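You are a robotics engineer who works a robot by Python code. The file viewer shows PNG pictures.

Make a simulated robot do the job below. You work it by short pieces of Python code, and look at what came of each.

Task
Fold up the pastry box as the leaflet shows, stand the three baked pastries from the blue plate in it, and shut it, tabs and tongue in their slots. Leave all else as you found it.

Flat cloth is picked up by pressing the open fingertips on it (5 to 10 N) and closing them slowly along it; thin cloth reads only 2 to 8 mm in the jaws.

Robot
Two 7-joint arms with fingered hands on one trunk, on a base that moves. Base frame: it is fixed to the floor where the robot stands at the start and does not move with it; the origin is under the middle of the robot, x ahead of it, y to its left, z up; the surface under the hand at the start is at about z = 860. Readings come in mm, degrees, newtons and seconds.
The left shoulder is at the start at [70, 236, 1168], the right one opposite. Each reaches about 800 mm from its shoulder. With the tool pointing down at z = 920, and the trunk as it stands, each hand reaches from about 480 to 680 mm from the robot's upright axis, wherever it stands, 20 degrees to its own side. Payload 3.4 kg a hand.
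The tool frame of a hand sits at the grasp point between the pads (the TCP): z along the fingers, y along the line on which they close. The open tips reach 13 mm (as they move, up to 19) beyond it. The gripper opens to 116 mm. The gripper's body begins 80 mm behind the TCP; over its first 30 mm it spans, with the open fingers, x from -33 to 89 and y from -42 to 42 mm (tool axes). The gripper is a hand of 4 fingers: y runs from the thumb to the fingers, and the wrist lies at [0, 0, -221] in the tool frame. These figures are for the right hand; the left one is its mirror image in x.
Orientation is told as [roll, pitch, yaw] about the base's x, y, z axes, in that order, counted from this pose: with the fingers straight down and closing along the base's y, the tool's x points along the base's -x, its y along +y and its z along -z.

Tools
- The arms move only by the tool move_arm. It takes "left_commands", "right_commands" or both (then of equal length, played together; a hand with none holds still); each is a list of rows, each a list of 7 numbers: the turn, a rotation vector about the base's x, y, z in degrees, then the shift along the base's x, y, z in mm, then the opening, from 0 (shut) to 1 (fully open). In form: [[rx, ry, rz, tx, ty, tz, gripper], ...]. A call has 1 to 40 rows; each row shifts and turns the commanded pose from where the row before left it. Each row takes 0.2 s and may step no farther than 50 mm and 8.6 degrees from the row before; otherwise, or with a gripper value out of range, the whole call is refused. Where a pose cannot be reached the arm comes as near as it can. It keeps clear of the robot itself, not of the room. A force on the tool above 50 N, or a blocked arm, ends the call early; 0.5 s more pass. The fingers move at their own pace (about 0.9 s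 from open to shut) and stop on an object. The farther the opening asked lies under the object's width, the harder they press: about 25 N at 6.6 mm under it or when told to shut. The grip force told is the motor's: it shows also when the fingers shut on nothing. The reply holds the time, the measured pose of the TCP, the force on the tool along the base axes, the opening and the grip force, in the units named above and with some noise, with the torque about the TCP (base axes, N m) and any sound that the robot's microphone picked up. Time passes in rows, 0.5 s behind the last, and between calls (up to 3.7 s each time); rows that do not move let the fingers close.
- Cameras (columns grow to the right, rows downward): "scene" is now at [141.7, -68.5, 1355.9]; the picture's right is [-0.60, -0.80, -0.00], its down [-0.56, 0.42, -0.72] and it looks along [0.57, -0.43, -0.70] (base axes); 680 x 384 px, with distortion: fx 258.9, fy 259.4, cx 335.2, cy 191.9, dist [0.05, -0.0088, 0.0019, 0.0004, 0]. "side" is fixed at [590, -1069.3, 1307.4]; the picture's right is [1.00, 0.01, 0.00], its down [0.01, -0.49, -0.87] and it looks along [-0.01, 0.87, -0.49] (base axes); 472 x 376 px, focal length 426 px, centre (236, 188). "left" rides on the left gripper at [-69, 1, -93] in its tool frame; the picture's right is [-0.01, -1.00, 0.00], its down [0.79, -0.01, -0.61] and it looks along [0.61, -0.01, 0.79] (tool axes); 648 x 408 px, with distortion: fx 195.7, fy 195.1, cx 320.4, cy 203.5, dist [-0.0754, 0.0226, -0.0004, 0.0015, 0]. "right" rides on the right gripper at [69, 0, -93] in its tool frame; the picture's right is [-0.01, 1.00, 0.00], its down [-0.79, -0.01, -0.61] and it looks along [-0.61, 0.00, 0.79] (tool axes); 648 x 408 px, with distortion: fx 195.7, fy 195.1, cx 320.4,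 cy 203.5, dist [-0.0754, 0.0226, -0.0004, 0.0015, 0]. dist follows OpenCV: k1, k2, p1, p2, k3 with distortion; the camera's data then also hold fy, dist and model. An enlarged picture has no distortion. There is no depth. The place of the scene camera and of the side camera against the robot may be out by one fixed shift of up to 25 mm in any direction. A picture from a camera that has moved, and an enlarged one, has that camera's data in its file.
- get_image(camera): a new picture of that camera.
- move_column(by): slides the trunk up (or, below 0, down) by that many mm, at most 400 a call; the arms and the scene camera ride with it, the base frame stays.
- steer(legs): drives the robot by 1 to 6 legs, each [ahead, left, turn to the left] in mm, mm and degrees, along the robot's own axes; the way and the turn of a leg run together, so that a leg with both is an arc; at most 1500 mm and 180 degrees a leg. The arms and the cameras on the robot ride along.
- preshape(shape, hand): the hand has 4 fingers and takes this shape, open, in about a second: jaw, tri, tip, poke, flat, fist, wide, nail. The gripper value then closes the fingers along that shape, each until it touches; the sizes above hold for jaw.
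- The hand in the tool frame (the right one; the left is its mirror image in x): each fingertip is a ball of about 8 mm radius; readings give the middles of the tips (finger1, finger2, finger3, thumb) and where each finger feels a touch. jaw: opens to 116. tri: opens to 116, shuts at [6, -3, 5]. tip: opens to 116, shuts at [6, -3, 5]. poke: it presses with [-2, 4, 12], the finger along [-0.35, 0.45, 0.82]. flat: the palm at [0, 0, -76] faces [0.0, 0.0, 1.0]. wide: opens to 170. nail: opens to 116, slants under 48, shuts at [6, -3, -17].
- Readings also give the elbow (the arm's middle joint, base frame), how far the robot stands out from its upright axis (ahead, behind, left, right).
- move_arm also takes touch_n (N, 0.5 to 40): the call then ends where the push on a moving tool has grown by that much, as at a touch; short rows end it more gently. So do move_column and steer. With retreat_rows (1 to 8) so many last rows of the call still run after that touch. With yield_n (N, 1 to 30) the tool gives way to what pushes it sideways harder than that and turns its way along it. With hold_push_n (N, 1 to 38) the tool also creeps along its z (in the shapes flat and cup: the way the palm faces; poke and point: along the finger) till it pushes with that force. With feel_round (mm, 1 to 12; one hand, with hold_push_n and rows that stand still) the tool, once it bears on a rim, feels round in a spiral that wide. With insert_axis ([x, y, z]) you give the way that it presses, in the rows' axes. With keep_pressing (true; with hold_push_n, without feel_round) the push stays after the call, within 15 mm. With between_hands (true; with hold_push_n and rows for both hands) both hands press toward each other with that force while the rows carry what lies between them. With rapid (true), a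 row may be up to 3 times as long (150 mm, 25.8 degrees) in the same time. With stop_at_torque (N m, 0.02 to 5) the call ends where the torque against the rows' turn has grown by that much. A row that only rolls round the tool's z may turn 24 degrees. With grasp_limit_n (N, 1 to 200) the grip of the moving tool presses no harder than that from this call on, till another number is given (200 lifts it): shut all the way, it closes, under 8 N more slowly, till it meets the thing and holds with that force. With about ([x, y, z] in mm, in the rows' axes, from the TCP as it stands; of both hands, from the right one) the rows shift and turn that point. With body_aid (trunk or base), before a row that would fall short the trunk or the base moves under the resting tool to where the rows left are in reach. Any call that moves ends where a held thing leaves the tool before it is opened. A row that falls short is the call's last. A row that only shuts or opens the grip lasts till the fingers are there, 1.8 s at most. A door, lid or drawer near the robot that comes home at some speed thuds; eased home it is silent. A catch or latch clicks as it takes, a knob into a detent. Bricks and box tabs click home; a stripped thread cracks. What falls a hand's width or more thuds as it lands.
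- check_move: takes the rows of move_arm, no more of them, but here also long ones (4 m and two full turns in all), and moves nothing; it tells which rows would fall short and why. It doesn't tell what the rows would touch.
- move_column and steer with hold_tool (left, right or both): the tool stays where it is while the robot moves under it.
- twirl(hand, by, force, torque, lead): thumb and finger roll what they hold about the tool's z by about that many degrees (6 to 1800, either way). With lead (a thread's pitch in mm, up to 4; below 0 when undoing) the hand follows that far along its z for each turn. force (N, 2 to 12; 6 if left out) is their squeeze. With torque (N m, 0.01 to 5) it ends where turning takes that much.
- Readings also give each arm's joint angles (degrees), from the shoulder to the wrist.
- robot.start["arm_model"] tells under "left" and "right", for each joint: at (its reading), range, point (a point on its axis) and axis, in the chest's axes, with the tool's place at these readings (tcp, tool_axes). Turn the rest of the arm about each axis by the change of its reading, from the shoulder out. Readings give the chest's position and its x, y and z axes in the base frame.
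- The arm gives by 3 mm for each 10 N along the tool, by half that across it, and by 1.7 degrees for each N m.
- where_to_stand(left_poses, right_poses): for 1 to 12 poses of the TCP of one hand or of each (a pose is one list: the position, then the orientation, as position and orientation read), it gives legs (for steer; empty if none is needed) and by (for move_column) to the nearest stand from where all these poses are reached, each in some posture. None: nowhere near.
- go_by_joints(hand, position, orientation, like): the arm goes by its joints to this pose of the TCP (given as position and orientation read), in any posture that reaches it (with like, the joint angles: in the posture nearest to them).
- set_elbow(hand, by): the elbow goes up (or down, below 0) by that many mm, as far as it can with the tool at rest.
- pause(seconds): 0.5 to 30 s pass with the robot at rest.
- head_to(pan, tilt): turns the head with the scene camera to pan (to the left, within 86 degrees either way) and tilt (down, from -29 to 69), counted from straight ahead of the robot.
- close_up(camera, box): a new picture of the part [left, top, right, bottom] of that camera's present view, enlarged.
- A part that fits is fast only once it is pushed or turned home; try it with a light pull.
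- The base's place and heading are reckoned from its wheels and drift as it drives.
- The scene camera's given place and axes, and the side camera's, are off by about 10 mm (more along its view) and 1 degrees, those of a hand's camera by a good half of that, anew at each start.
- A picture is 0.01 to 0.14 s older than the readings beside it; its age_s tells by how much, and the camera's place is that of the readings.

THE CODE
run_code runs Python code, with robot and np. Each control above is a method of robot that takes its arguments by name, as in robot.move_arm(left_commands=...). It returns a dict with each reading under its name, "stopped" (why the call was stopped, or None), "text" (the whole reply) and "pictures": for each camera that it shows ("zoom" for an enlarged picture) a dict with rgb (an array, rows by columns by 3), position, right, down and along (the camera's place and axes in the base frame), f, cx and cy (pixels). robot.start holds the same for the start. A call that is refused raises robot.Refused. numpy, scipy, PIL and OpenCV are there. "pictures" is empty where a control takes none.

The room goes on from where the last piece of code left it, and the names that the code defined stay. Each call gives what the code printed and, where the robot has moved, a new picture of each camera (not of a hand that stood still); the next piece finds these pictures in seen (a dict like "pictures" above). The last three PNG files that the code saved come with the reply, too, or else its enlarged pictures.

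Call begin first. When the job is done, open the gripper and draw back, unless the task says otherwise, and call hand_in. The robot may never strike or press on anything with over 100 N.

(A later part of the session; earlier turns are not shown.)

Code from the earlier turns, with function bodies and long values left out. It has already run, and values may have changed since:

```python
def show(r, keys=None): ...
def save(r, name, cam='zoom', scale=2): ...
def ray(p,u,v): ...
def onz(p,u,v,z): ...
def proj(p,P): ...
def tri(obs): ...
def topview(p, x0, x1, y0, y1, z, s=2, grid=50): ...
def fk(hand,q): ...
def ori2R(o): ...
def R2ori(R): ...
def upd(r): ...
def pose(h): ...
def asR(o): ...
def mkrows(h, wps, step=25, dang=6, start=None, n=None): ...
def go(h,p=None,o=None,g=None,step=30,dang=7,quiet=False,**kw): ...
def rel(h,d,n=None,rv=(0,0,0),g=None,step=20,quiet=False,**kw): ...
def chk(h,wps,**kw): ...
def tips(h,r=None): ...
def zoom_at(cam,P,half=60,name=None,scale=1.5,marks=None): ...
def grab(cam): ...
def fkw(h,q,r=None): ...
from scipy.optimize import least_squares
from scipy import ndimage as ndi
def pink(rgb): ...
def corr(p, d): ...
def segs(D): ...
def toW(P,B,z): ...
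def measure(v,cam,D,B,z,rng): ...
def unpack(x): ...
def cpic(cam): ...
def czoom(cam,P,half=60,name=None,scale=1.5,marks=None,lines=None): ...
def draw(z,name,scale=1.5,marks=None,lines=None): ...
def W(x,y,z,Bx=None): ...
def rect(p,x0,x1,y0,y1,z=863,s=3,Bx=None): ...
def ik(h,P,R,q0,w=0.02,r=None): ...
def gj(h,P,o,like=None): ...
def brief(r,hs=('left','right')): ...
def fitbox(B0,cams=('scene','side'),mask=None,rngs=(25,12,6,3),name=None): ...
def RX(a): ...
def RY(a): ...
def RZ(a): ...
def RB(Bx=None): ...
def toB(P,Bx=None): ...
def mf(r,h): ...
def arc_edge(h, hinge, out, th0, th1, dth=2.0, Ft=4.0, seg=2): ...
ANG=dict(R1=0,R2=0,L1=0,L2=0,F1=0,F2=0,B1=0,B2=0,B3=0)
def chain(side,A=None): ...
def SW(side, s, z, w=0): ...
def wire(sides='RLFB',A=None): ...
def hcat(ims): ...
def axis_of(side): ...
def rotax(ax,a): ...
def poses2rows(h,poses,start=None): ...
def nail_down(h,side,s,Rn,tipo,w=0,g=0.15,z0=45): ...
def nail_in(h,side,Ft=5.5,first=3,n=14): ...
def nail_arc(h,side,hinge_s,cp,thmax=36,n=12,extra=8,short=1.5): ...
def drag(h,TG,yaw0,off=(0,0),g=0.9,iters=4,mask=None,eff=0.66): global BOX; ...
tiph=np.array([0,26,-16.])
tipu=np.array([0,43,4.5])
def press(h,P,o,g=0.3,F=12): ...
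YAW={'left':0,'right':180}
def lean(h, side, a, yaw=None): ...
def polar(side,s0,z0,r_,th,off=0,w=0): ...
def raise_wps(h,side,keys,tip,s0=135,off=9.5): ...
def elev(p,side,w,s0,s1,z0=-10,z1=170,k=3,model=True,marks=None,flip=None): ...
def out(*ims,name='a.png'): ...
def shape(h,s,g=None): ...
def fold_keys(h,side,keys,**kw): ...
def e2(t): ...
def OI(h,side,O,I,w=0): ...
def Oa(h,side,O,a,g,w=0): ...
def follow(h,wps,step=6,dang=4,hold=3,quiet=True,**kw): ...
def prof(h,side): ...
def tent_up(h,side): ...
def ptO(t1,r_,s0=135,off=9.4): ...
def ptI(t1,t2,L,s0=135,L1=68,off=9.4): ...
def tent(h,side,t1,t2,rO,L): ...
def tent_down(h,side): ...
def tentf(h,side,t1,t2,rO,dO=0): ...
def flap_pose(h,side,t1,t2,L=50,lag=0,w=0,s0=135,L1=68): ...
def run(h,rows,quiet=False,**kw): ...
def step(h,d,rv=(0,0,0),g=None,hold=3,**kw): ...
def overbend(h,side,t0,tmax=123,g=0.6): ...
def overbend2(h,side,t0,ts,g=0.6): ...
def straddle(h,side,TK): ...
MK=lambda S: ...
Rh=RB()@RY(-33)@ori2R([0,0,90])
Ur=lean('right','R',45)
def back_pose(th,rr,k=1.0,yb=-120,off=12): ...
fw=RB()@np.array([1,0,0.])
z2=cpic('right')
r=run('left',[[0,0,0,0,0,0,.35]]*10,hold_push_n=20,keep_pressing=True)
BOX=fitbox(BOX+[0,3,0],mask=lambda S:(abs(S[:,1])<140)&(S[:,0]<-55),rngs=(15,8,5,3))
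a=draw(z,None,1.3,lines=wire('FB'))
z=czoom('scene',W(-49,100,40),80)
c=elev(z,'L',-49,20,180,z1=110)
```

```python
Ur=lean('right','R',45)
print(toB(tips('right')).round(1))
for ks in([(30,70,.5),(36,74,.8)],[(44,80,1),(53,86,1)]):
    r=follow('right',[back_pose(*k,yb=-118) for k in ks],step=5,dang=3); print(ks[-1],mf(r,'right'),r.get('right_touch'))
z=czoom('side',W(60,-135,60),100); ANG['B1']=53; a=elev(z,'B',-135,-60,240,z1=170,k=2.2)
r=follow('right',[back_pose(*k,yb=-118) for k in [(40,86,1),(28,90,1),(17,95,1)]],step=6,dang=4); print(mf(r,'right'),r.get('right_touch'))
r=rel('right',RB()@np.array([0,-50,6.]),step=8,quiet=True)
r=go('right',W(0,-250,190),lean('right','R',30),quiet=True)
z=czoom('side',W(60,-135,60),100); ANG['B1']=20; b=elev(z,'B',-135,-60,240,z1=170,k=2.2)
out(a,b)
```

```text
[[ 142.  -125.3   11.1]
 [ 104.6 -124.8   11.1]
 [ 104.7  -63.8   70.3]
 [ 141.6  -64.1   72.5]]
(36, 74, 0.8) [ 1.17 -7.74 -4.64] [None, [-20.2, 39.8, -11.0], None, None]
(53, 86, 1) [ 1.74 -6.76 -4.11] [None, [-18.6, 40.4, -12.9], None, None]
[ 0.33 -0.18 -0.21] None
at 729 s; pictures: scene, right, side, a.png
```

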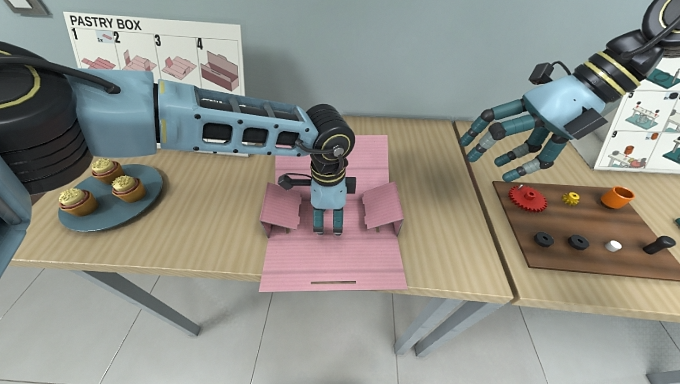

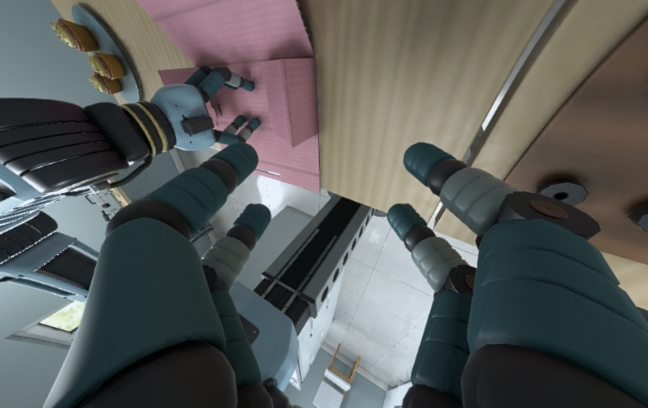

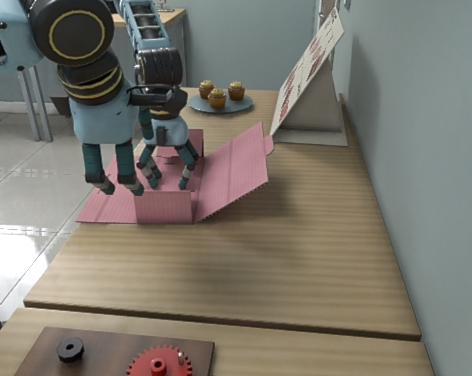

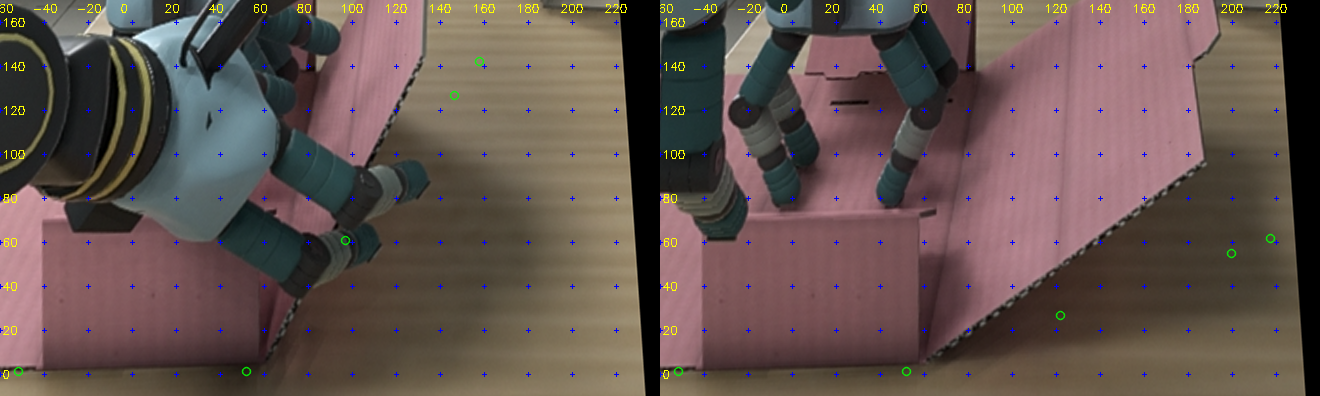

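```python
def panel_pts(B,A,campos,panels):
    P=[];N=[];T_=[]
    Rz=RZ(B[2]); org=np.array([B[0],B[1],860.])
    for sd,i in panels:
        sg=1 if sd=='B' else -1; C,T=chain(sd,A); t=T[i]; d=e2(t); n=e2(t+90)
        d3=Rz@np.array([sg*d[0],0,d[1]]); n3=Rz@np.array([sg*n[0],0,n[1]]); y3=Rz@np.array([0,1.,0]); o=org+Rz@np.array([sg*C[i,0],0,C[i,1]])
        L=np.linalg.norm(C[i+1]-C[i]); o=o+n3*1.35*np.sign((campos-o)@n3)
        for m in(1,-1):
            for u in np.linspace(6,L-6,7 if L>50 else 4): P.append(o+d3*u+y3*m*134.3); N.append(y3*m); T_.append(d3)
        if i==1:
            for w in np.r_[np.linspace(-125,-50,6),np.linspace(50,125,6)]: P.append(o+d3*(L-.7)+y3*w); N.append(d3); T_.append(y3)
    return np.array(P),np.array(N),np.array(T_)
def fit2(free=('B1',),panels=(('F',0),('F',1),('B',0),('B',1)),cams=('scene','side'),rngs=(20,10,6,3),fixbox=False):
    global BOX
    Vs=[]
    for c in cams:
        z=czoom(c,W(20,0,40),115 if c=='scene' else 125) if c in('scene','side') else cpic(c)
        a=z['rgb'].astype(int)
        Vs.append(dict(pic=z,pk=ndi.gaussian_filter(pink(z['rgb']),0.7),bad=ndi.binary_dilation((a[...,1]-a[...,0]>8)|(ndi.uniform_filter(a.max(2),9)<45),iterations=2)))
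    x=np.r_[BOX,[ANG[k] for k in free]]; x0=x.copy()
    def un(x): A=dict(ANG); A.update(zip(free,x[3:])); return x[:3],A
    for rng in rngs:
        M=[]
        for v in Vs:
            cam=v['pic']; P,N,T=panel_pts(*un(x),cam['position'],panels); u=proj(cam,P); t=proj(cam,P+T)-u; t/=np.linalg.norm(t,axis=1)[:,None]
            n=np.stack([t[:,1],-t[:,0]],1); n*=np.sign(((proj(cam,P+N)-u)*n).sum(1))[:,None]; H,W_=v['pk'].shape; o=[]; ts=np.arange(-rng,rng+.01,.25)
            for i in range(len(P)):
                L=u[i]+ts[:,None]*n[i]
                if L.min()<2 or L[:,0].max()>W_-3 or L[:,1].max()>H-3: continue
                pr=ndi.map_coordinates(v['pk'],[L[:,1],L[:,0]],order=1); k=np.where((pr[:-1]>20)&(pr[1:]<=20))[0]
                if not len(k): continue
                k=k[np.argmin(abs(ts[k]))]; q=u[i]+(ts[k]+.25*(pr[k]-20)/(pr[k]-pr[k+1]))*n[i]; qq=q+4*n[i]
                if v['bad'][int(np.clip(qq[1],0,H-1)),int(np.clip(qq[0],0,W_-1))] and abs(N[i]@np.array([0,1,0]))>.9 and False: continue
                o.append((i,*q,*n[i]))
            M.append(np.array(o).reshape(-1,5))
        def res(x):
            return np.concatenate([((proj(v['pic'],panel_pts(*un(x),v['pic']['position'],panels)[0][m[:,0].astype(int)])-m[:,1:3])*m[:,3:5]).sum(1) for v,m in zip(Vs,M) if len(m)]+[(x-x0)*np.r_[[30 if fixbox else .02]*3,[.02]*len(free)]])
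        s=least_squares(res,x,loss='cauchy',f_scale=max(.6,rng/6)); x=s.x
    BOX,A=un(x); ANG.update({k:float(A[k]) for k in free})
    print('box',BOX.round(1),{k:round(ANG[k],1) for k in free},'n',len(s.fun),'med',np.median(abs(s.fun)).round(2))
    return Vs
r=rel('left',[0,0,70],step=15,quiet=True)
r=go('left',W(-60,200,190),[0,0,30],quiet=True)
r=go('right',W(-30,-330,200),lean('right','R',30),quiet=True)
ANG['B1']=36; BOX=BOX+[4,0,1.5]
Vs=fit2(free=('B1','B2'))
z=czoom('scene',W(-49,0,40),95)
out(elev(z,'L',-49,20,180,z1=110),elev(z,'R',-49,20,180,z1=110),draw(Vs[1]['pic'],None,1.0,lines=wire('FB')))
```

```text
box [ 4.620e+02 -3.141e+02  1.000e-01] {'B1': 34.1, 'B2': 0.9} n 102 med 0.33
at 735 s; pictures: scene, right, left, side, a.png
```

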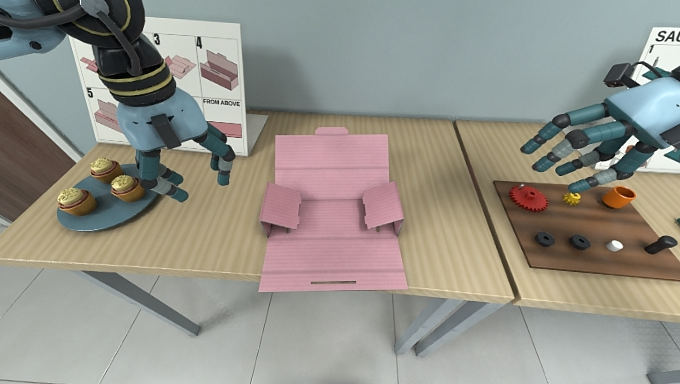

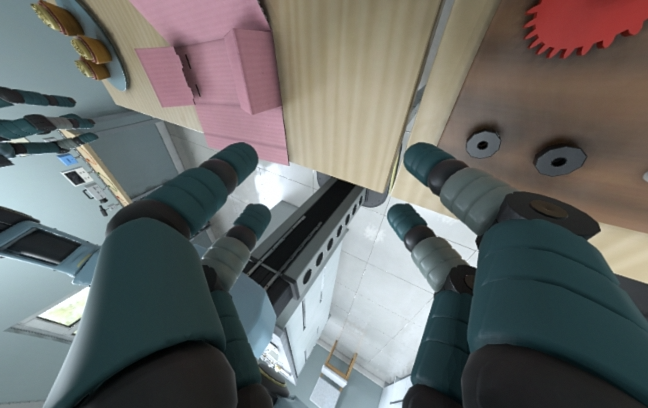

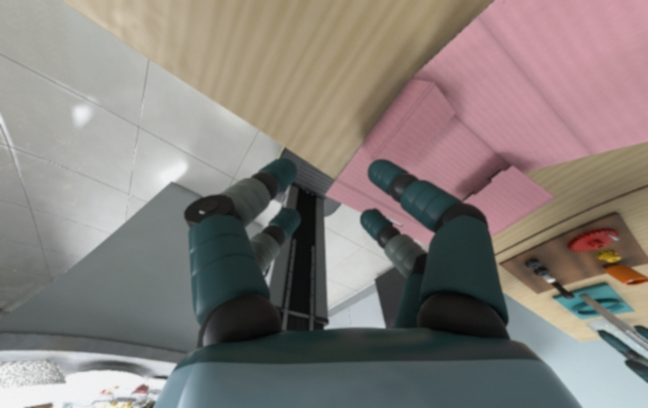

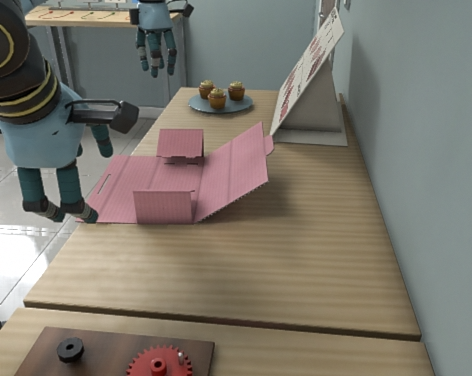

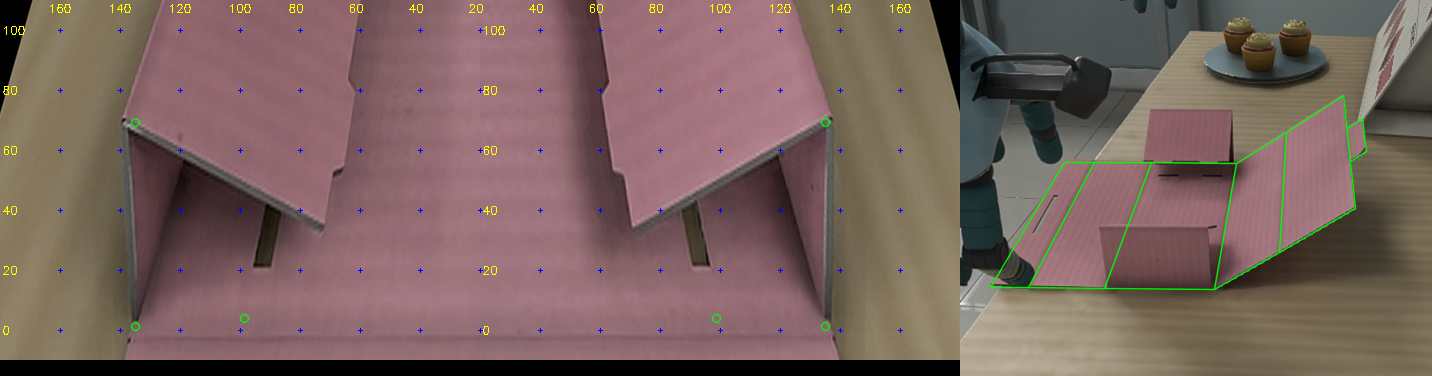

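```python
np.set_printoptions(suppress=True)
r=go('left',W(-95,45,130),[0,0,BOX[2]],0.4,quiet=True)
r=press('left',W(-90,40,0),[0,0,BOX[2]],g=0.45,F=20)
overbend2('right','R',89,[[95,105],[112,120],[128,135],[141,147]])
z=czoom('scene',W(-49,-80,30),80); a=elev(z,'R',-49,0,160,z1=100)
r=follow('right',[Oa('right','R',ptO(t,55),35,.6) for t in (135,120,105,90)],hold=0)
r=rel('right',[0,-40,60],quiet=True)
z=czoom('scene',W(-49,-80,30),80); b=elev(z,'R',-49,0,160,z1=100)
out(a,b)
```

```text
L p [372.0, -274.9, 876.5] o [0.1, -0.3, 0.4] F [-0.1, 0.6, 20.0] w 53.2 gf 0.0 q [102, 25, -114, 110, -86, 68, -7]
   left_mean force: [-0.12, 0.59, 18.89]
   left_still pressing with: 20
   left_touch: [[-18.1, 37.3, 14.0], [19.2, 38.4, 14.3], [18.7, -37.3, 13.0], [-18.2, -39.4, 13.9]]
   right_mean force: [0.02, 0.19, 0.05]
105 [[129.7, 57.4], [59.0, 106.4]] [ 0.19 -0.26 -0.13] [None, [-18.3, 38.4, 9.5], None, None]
120 [[116.7, 54.1], [46.1, 103.3]] [-0.07 -1.59  0.61] [[18.9, 40.0, 10.3], [-19.9, 39.9, 10.8], None, None]
135 [[102.8, 48.2], [32.4, 95.5]] [ 0.2  -3.4   2.05] [[19.7, 44.0, 12.2], [-16.8, 45.9, 12.5], None, None]
147 [[97.4, 43.3], [26.1, 92.6]] [ 0.32 -9.61 13.08] [[18.2, 46.9, 13.5], [-19.3, 48.2, 12.7], None, None]
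at 760 s; pictures: scene, right, left, side, a.png
```

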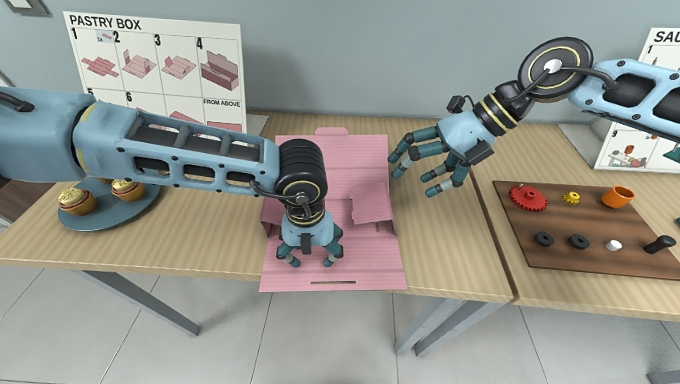

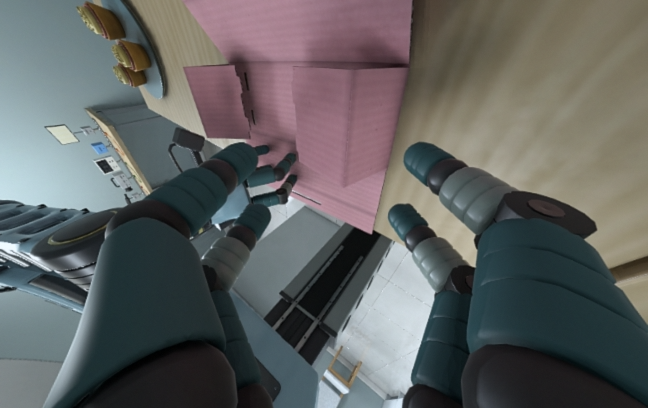

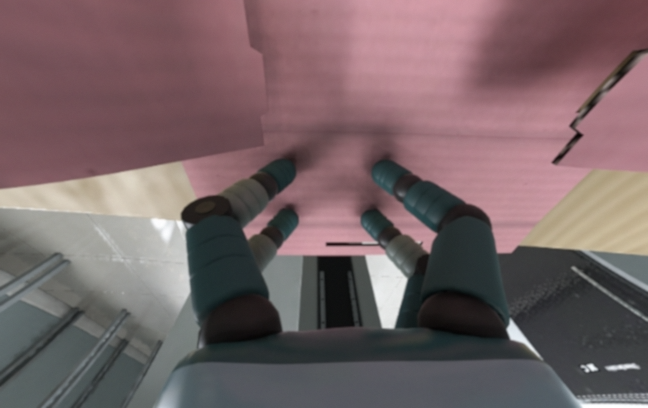

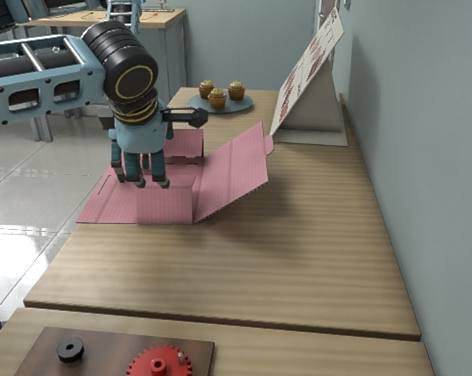

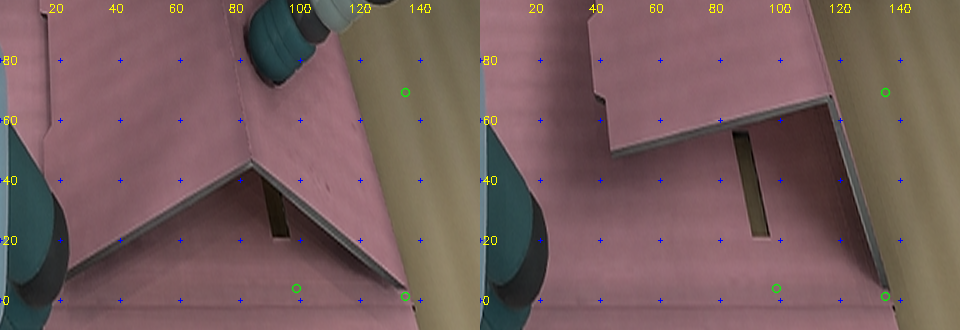

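```python
straddle('right','R',[(106,88,56),(103,100,55),(99,113,53),(95,126,51),(92,137,48),(90,144,44),(89,148,42),(89,150,41),(89,152,40)])
z=czoom('scene',W(-49,-100,10),25); a=elev(z,'R',-49,80,140,z0=-6,z1=36,k=12)
z2=czoom('right',W(30,-97,5),45); 
out(a,draw(z2,None,1.2))
```

```text
26.6
(106, 88, 56) [[128.7, 56.9], [85.9, 67.7]] want [128.6  57.9] [86. 69.] [ 0.08 -0.18 -0.05] 26.7 0.1
(103, 100, 55) [[131.6, 56.7], [88.0, 63.7]] want [131.8  57.2] [88.4 64.7] [0.32 0.   0.41] 26.9 0.0
(99, 113, 53) [[135.9, 54.4], [91.2, 59.3]] want [136.   55.3] [92.2 59.7] [-0.09  0.41  0.85] 30.2 1.0
(95, 126, 51) [[141.7, 53.2], [97.8, 52.4]] want [139.9  53.1] [95.9 52.9] [-0.37  0.73  1.33] 27.5 0.1
(92, 137, 48) [[140.4, 50.8], [96.6, 45.9]] want [142.7  49.8] [99.  45.1] [0.47 2.15 5.06] 27.4 0.1
(90, 144, 44) [[145.8, 46.2], [102.8, 40.0]] want [144.4  45.5] [100.9  38.6] [-0.3   1.97  3.78] 27.3 0.0
(89, 148, 42) [[144.2, 43.0], [100.7, 33.4]] want [145.1  43.3] [102.1  34.2] [-0.16  2.23  4.18] 27.5 0.0
R p [463.0, -437.6, 901.6] o [14.0, 0.3, -179.7] F [0.5, 3.4, 4.0] w 28.4 gf 0.0 q [102, 21, -113, 90, -85, 84, -24]
   left_mean force: [-0.18, -1.39, 20.08]
   left_still pressing with: 20
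   left_touch: [[-16.9, 31.4, 12.6], [20.2, 30.5, 12.1], [19.6, -31.7, 13.1], [-15.1, -33.4, 13.5]]
   right_mean force: [0.46, 2.6, 3.5]
   right_touch: [-, -, [-19.1, -17.2, 9.3], [18.9, -18.3, 9.5]]
   heard: click, click
(89, 150, 41) [[146.1, 42.4], [103.8, 31.5]] want [145.1  42.3] [102.4  31.6] [0.46 2.6  3.5 ] 28.4 0.0
at 775 s; pictures: scene, right, side, a.png
```

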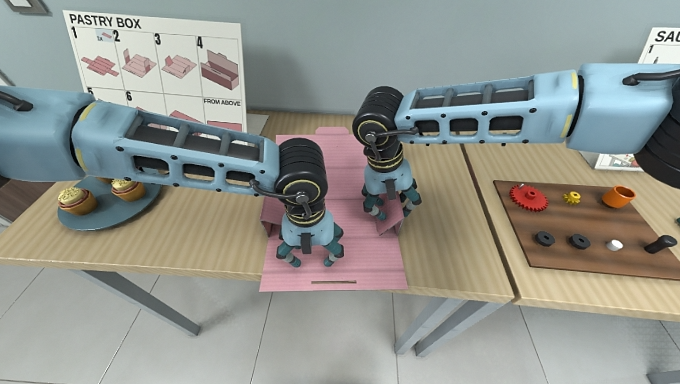

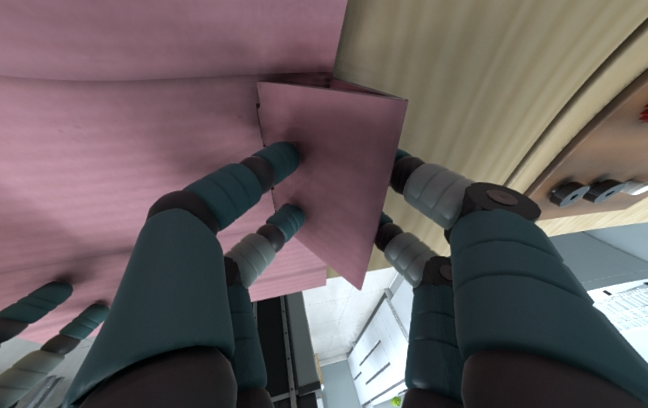

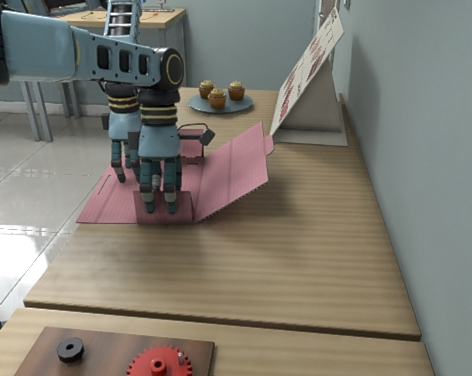

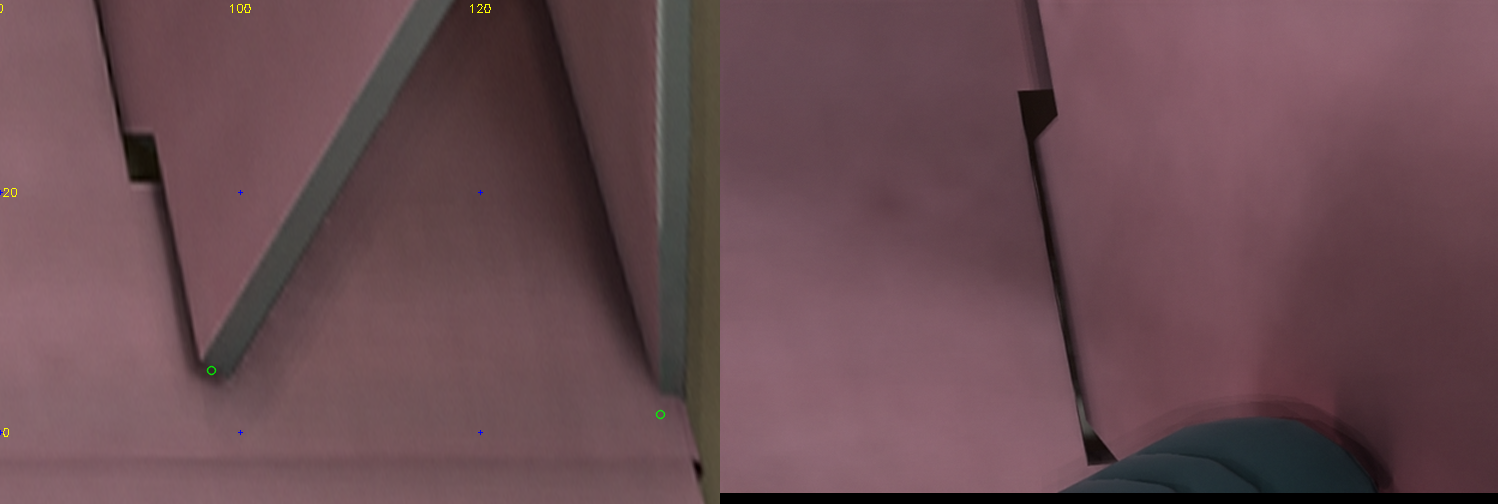

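```python
def seat(h,side,Fmax=4.5):
    ax,o=axis_of(side)
    run(h,[[0,0,0,0,0,0,.5]]*5,quiet=True)
    P,R,g=Oa(h,side,ptO(90,58)+[6,0],10,.5); go(h,P,R,g,step=6,dang=4,quiet=True)
    for i in range(12):
        r=step(h,-o*(3 if i==0 else 1.0),hold=3); F=mf(r,h)
        print(prof(h,side)[0],round(float(F@o),1),end=' | ')
        if F@o>Fmax: break
    print()
seat('right','R')
z=czoom('scene',W(-49,-100,10),25); a=elev(z,'R',-49,80,140,z0=-6,z1=36,k=10)
r=rel('right',[0,-8,0],n=3,quiet=True); r=rel('right',[0,0,70],step=15,quiet=True)
r=upd(robot.pause(seconds=2))
z=czoom('scene',W(-49,-100,10),25); b=elev(z,'R',-49,80,140,z0=-6,z1=36,k=10)
out(a,b)
```

```text
[151.1, 55.5] 0.0 | [149.3, 56.2] -0.0 | [149.0, 56.7] 0.0 | [146.9, 55.4] -0.1 | [146.5, 55.9] 0.3 | [144.9, 56.5] -0.2 | [144.8, 57.4] -0.2 | [143.7, 56.6] 0.5 | [142.9, 56.0] 0.4 | [142.3, 56.0] 1.8 | [142.5, 56.2] 3.4 | [142.1, 57.4] 5.1 |
at 796 s; pictures: scene, right, side, a.png
```

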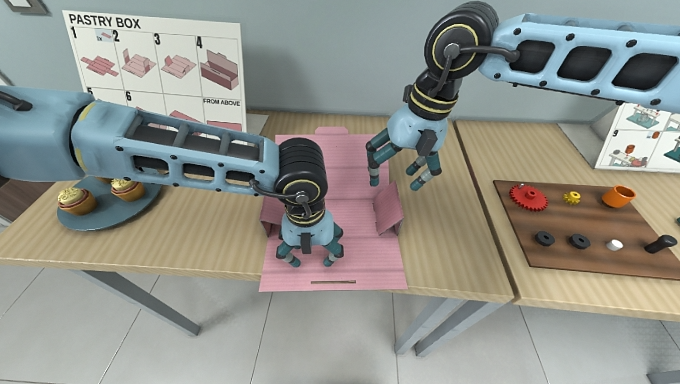

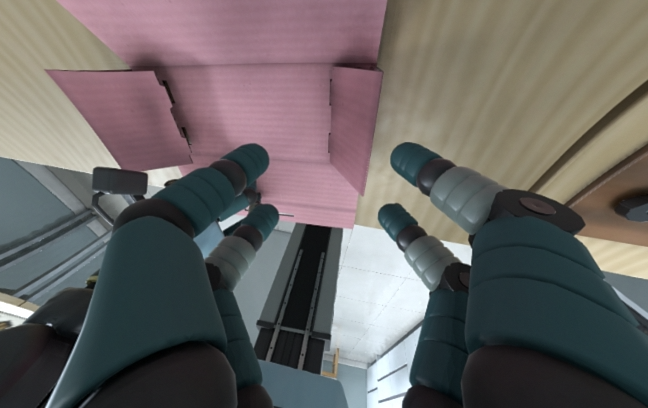

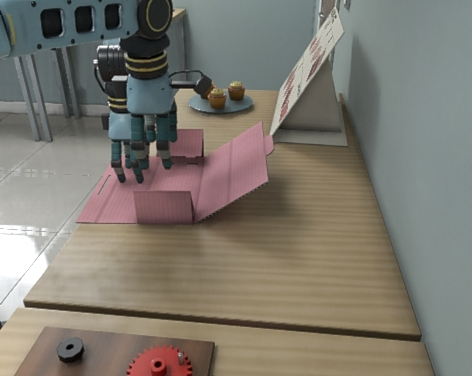

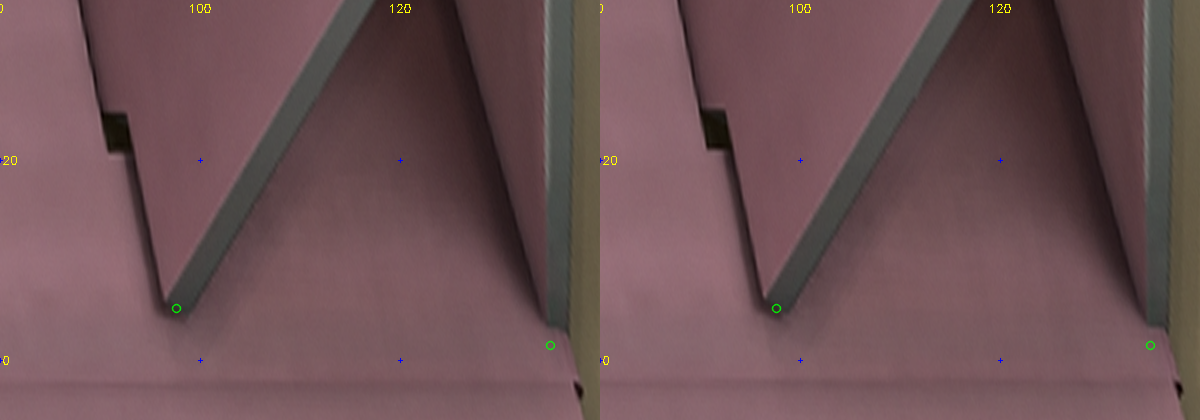

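```python
r=rel('left',[0,0,40],quiet=True)
r=go('left',W(-90,100,150),quiet=True)
r=go('left',SW('L',215,150),lean('left','L',25),0.6,quiet=True)
r=go('right',W(-95,-40,130),[0,0,180+BOX[2]],0.45,quiet=True)
r=press('right',W(-90,-40,0),[0,0,180+BOX[2]],g=0.45,F=20)
Vs=fit2(free=('B1',),rngs=(6,3))
overbend2('left','L',88,[[95,105],[112,120],[128,135],[140]])
r=follow('left',[Oa('left','L',ptO(t,55),35,.6) for t in (132,120,105,90)],hold=0)
r=rel('left',[0,40,60],quiet=True)
z=czoom('scene',W(-49,80,30),80); b=elev(z,'L',-49,0,160,z1=100)
out(b)
```

```text
STOP: stopped in row 2 (left hand): the held thing left the tool; the commanded pose is now the measured one
L p [372.3, -274.0, 886.5] o [-0.1, 0.1, 0.2] F [-0.6, 0.1, 0.7] w 51.9 gf 0.1 q [103, 26, -113, 111, -85, 70, -7]
R p [373.5, -353.2, 876.7] o [0.1, 0.1, -179.9] F [1.0, -2.0, 21.9] w 51.5 gf 0.0 q [99, 22, -111, 107, -87, 70, -6]
   left_mean force: [0.03, 0.18, 0.04]
   right_mean force: [-0.22, -1.44, 17.99]
   right_still pressing with: 20
   right_touch: [[17.8, 36.8, 13.8], [-18.4, 37.4, 13.5], [-18.4, -36.2, 12.5], [18.3, -37.0, 13.1]]
box [ 462.2 -314.     0.2] {'B1': 34.0} n 90 med 0.18
105 [[130.8, 58.2], [60.9, 106.8]] [-0.3   0.55  0.18] [None, [19.2, 37.6, 9.7], None, None]
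120 [[116.7, 53.3], [47.0, 103.0]] [-0.38  1.63  0.58] [[-19.0, 39.7, 10.3], [19.1, 39.9, 11.3], None, None]
135 [[101.6, 44.5], [32.3, 93.4]] [0.89 3.78 2.32] [[-17.9, 45.6, 12.9], [19.4, 45.6, 13.4], None, None]
140 [[97.9, 45.5], [28.5, 93.8]] [-1.53  2.96  2.69] [None, [18.1, 46.5, 12.7], None, None]
at 825 s; pictures: scene, right, left, side, a.png
```

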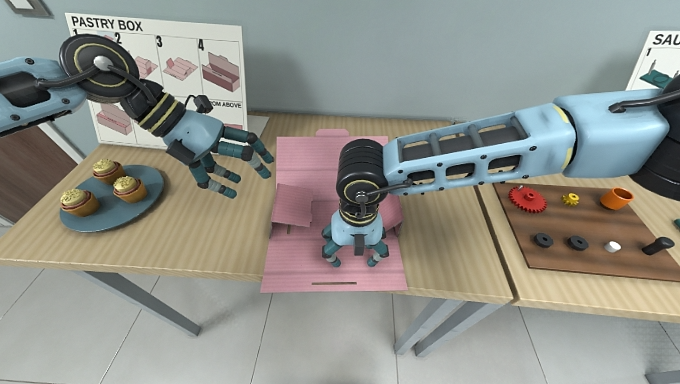

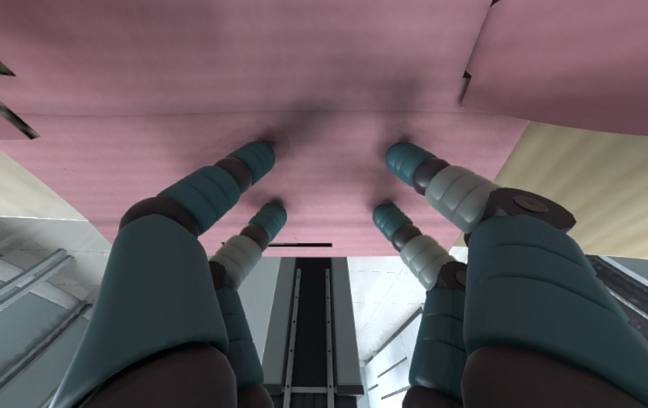

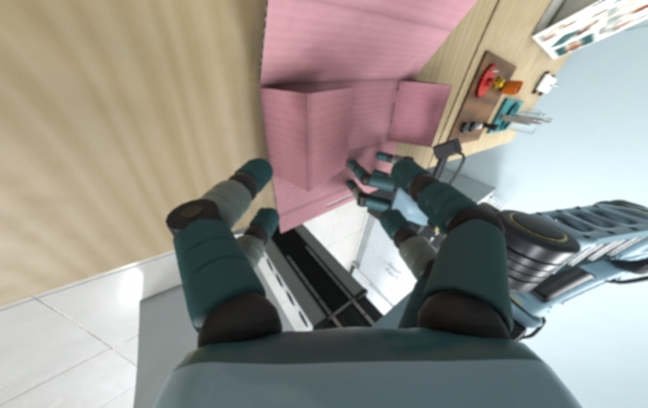

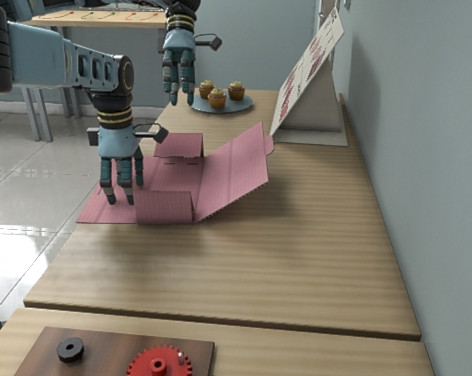

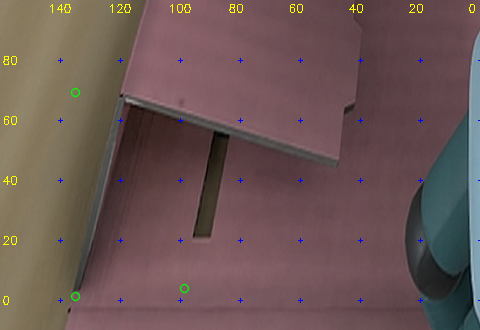

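```python
straddle('left','L',[(104,92,56),(102,102,55),(99,113,53),(95,126,51),(92,137,48),(90,144,44),(89,148,42),(89,150,41),(89,152,40),(89,153.5,39)])
def lift(h,dz,d=(0,0),step_=15):
    p,R=pose(h); T=p+[d[0],d[1],dz]
    for k in range(3):
        r=go(h,T,R,step=step_,quiet=True)
        if not r['stopped']: break
    return r
r=run('left',[[0,0,0,0,0,0,.5]]*5,quiet=True)
r=lift('left',100)
r=go('left',SW('L',230,170),lean('left','L',10),quiet=True)
r=lift('right',50)
r=go('right',W(-110,-230,170),quiet=True)
r=upd(robot.pause(seconds=20)); print(r.get('heard'))
Vs=fit2(free=('B1',),rngs=(6,3))
z=czoom('scene',W(0,0,30),75,'a.png',1.6)
```

```text
27.7
(104, 92, 56) [[128.8, 56.3], [85.9, 67.0]] want [130.6  58.1] [87.8 68.4] [0.44 0.29 0.18] 27.8 0.0
(102, 102, 55) [[132.5, 56.7], [89.0, 64.0]] want [132.8  57.3] [89.3 64.3] [-0.06  0.16  0.19] 27.7 0.1
(99, 113, 53) [[136.1, 54.7], [92.2, 59.4]] want [136.   55.3] [92.2 59.7] [-0.26 -0.24  0.59] 28.1 0.1
(95, 126, 51) [[140.5, 55.1], [96.3, 55.4]] want [139.9  53.1] [95.9 52.9] [ 0.8  -0.5   1.15] 27.2 0.1
(92, 137, 48) [[143.0, 48.8], [99.1, 44.5]] want [142.7  49.8] [99.  45.1] [-0.44 -1.63  3.2 ] 28.0 0.0
(90, 144, 44) [[143.6, 44.5], [100.4, 38.2]] want [144.4  45.5] [100.9  38.6] [-0.35 -1.7   3.36] 26.8 0.0
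(89, 148, 42) [[145.6, 42.9], [102.6, 34.6]] want [145.1  43.3] [102.1  34.2] [-0.02 -1.22  2.3 ] 28.0 0.1
L p [461.2, -191.1, 902.5] o [14.2, -0.2, 0.6] F [0.8, -3.0, 4.4] w 28.1 gf 0.2 q [104, 23, -117, 92, -83, 82, -25]
   left_mean force: [0.17, -1.99, 3.25]
   left_touch: [-, -, [19.6, -19.1, 10.6], [-17.5, -16.2, 8.8]]
   right_mean force: [0.17, 0.57, 18.15]
   right_still pressing with: 20
   right_touch: [[18.1, 36.9, 13.4], [-18.9, 37.2, 12.7], [-18.8, -37.7, 12.8], [21.2, -38.0, 12.6]]
   heard: click, click
(89, 150, 41) [[145.7, 43.1], [102.6, 32.8]] want [145.1  42.3] [102.4  31.6] [ 0.17 -1.99  3.25] 28.1 0.2
None
box [ 462.3 -314.1    0.2] {'B1': 33.9} n 111 med 0.28
at 873 s; pictures: scene, right, left, side, a.png
```

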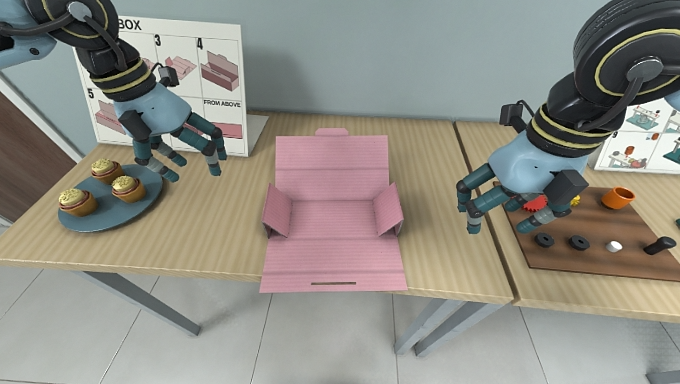

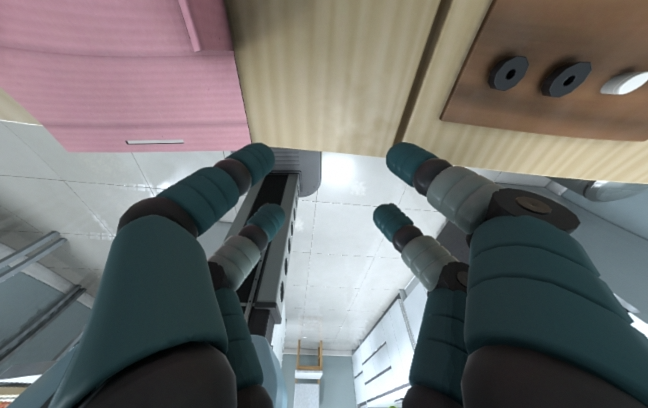

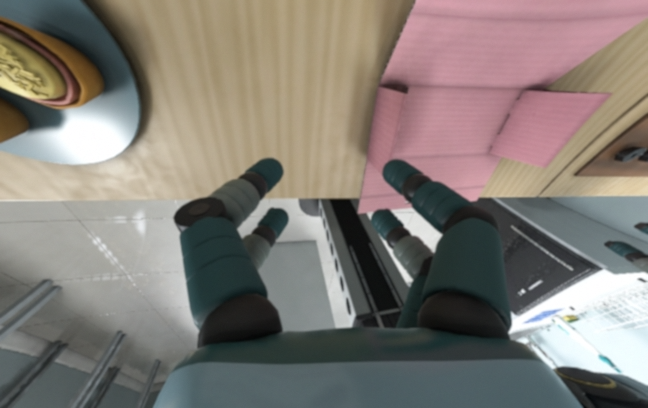

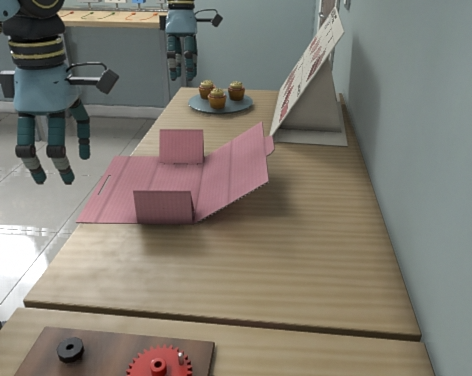

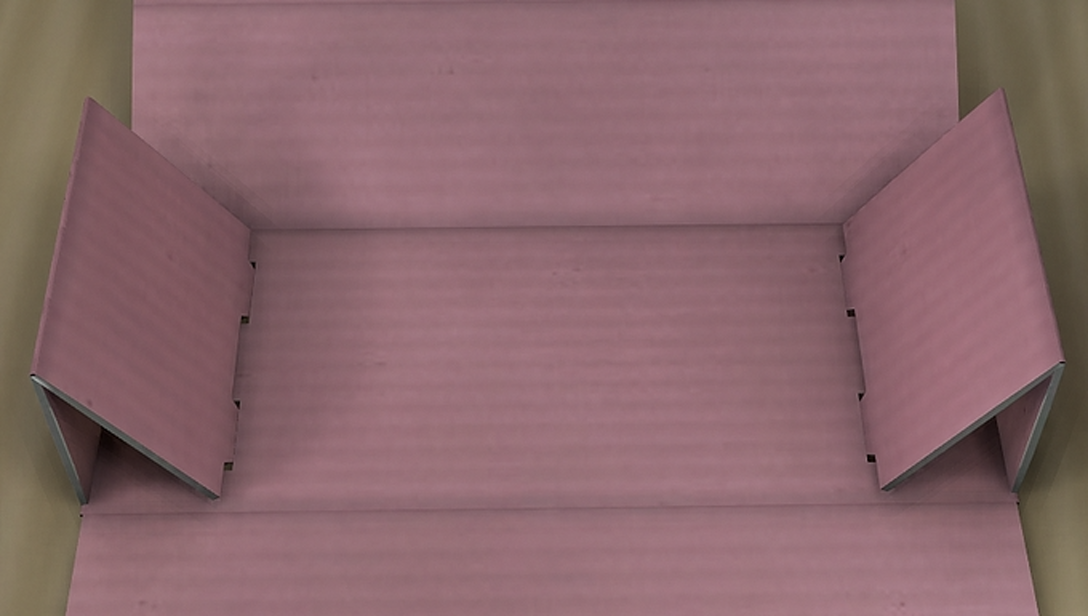

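```python
r=go('right',W(14,-20,150),[0,0,180+BOX[2]],0.45,quiet=True)
r=press('right',W(14,-20,0),[0,0,180+BOX[2]],g=0.45,F=18)
def lean(h,side,a,yaw=None):
    ax,out_=axis_of(side)
    if yaw is None: yaw={'F':90,'B':-90}.get(side,YAW[h])
    return rotax(ax,-a)@RB()@ori2R([0,0,yaw])
def pF(t,r_,off=9.4): return ptO(t,r_,52,off)
GF=0.3; WF=55
wp0=[Oa('left','F',np.array([185,70.]),45,GF,WF),Oa('left','F',np.array([178,-12.]),45,GF,WF),Oa('left','F',np.array([150,-12.]),45,GF,WF)]
wp1=[Oa('left','F',pF(t,r_),45,GF,WF) for t,r_ in[(3,97),(15,94),(30,87),(45,78),(60,68),(75,62),(86,60)]]
r=go('left',W(-130,130,160),[0,0,60],GF,quiet=True)
t=chk('left',wp0+wp1)
if 'every row' in t:
    r=follow('left',wp0[:1],step=25,dang=7,hold=0); r=follow('left',wp0[1:2],step=10,hold=0); r=follow('left',wp0[2:],step=4,hold=0,touch_n=3)
    print(prof('left','F'))
    r=follow('left',wp1[:4]); print(prof('left','F'),mf(r,'left'))
    r=follow('left',wp1[4:]); print(prof('left','F'),mf(r,'left'))
    for t in (89,91,92,93,94,95):
        r=follow('left',[Oa('left','F',pF(t,60),45,GF,WF)]); F=mf(r,'left'); print(t,prof('left','F'),F)
        if -F[0]>7: break
ANG['F1']=90
z=czoom('side',W(0,-135,50),100); a=elev(z,'B',-135,-140,200,z1=150,k=2.5); out(a)
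```

```text
R p [478.0, -333.4, 875.3] o [0.0, 0.1, -179.5] F [0.3, -1.3, 18.0] w 51.5 gf 0.0 q [95, 11, -110, 77, -81, 72, -26]
   left_mean force: [0.02, 0.09, 0.18]
   right_mean force: [0.25, -0.87, 16.79]
   right_still pressing with: 18
   right_touch: [[18.0, 37.0, 14.5], [-19.2, 36.7, 13.8], [-18.7, -36.1, 14.6], [14.9, -37.2, 13.9]]
left hand would fall short: row 3, 4, 5, 6, 7 (row 3: joint 4 at its end (1 is at the shoulder); short by 5.0 mm and 2.0 degrees; another posture of the arm reaches the last pose; with body_aid the robot looks for a place from which the rows are in reach)
at 883 s; pictures: scene, right, left, side, a.png
```

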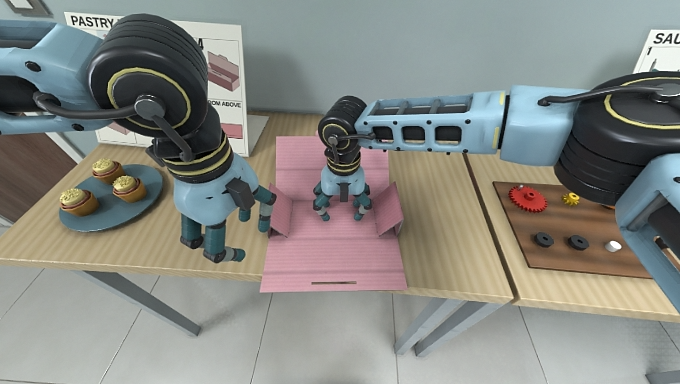

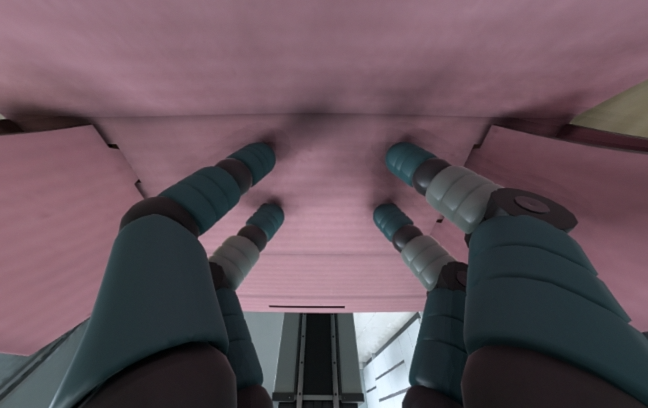

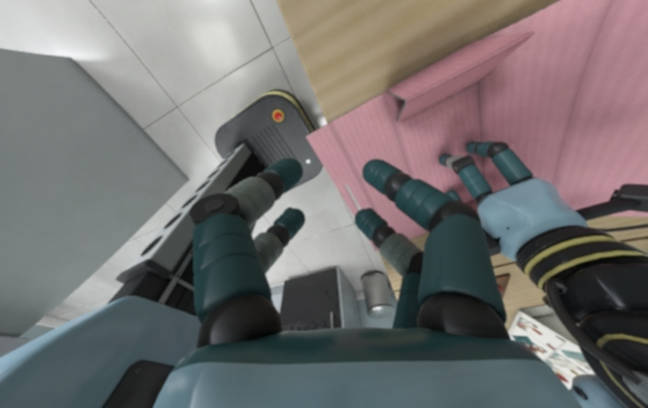

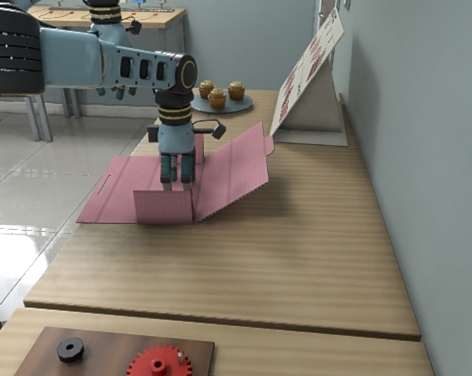

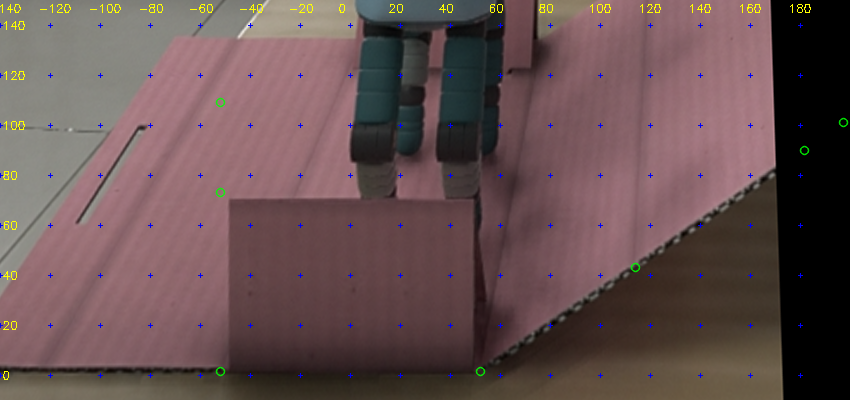

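```python
r=lift('right',30)
r=upd(robot.move_column(by=90)); print(r['chest position'],r['stopped'])
r=upd(robot.head_to(pan=0,tilt=54))
r=press('right',W(14,-20,0),[0,0,180+BOX[2]],g=0.45,F=18)
GF=0.35
wp0=[Oa('left','F',np.array([180,50.]),36,GF,WF),Oa('left','F',np.array([175,-16.]),36,GF,WF),Oa('left','F',np.array([150,-16.]),36,GF,WF)]
wp1=[Oa('left','F',pF(t,r_),a,GF,WF) for t,r_,a in[(0,98,36),(15,94,38),(30,87,42),(45,78,45),(60,68,48),(75,62,50),(86,60,50)]]
t=chk('left',wp0+wp1)
if 'every row' in t:
    r=follow('left',wp0[:1],step=25,dang=7,hold=0); r=follow('left',wp0[1:2],step=10,hold=0); r=follow('left',wp0[2:],step=4,hold=0,touch_n=3)
    print(prof('left','F'))
    r=follow('left',wp1[:4]); print(prof('left','F'),mf(r,'left'))
    r=follow('left',wp1[4:]); print(prof('left','F'),mf(r,'left'))
    for t in (89,91,92,93,94,95):
        r=follow('left',[Oa('left','F',pF(t,60),50,GF,WF)]); F=mf(r,'left'); print(t,prof('left','F'),F)
        if -F[0]>7: break
z=czoom('side',W(0,-135,50),100); a=elev(z,'B',-135,-140,200,z1=150,k=2.5); out(a)
```

```text
[-16.7, -323.5, 1258.0] None
R p [476.9, -334.7, 875.8] o [0.2, 0.1, 180.0] F [-0.1, 0.1, 18.1] w 52.4 gf 0.0 q [85, 7, -114, 69, -86, 65, -28]
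   left_mean force: [0.0, 0.0, -0.11]
   right_mean force: [-0.18, -0.47, 15.35]
   right_still pressing with: 18
   right_touch: [[17.6, 37.2, 13.1], [-19.1, 37.5, 13.5], [-18.4, -36.9, 12.5], [17.8, -37.8, 12.5]]
left hand would fall short: row 4 (row 4: joint 4 at its end (1 is at the shoulder); short by 22.0 mm and 5.0 degrees; another posture of the arm reaches the last pose; with body_aid the robot looks for a place from which the rows are in reach)
at 891 s; pictures: scene, left, side, a.png
```

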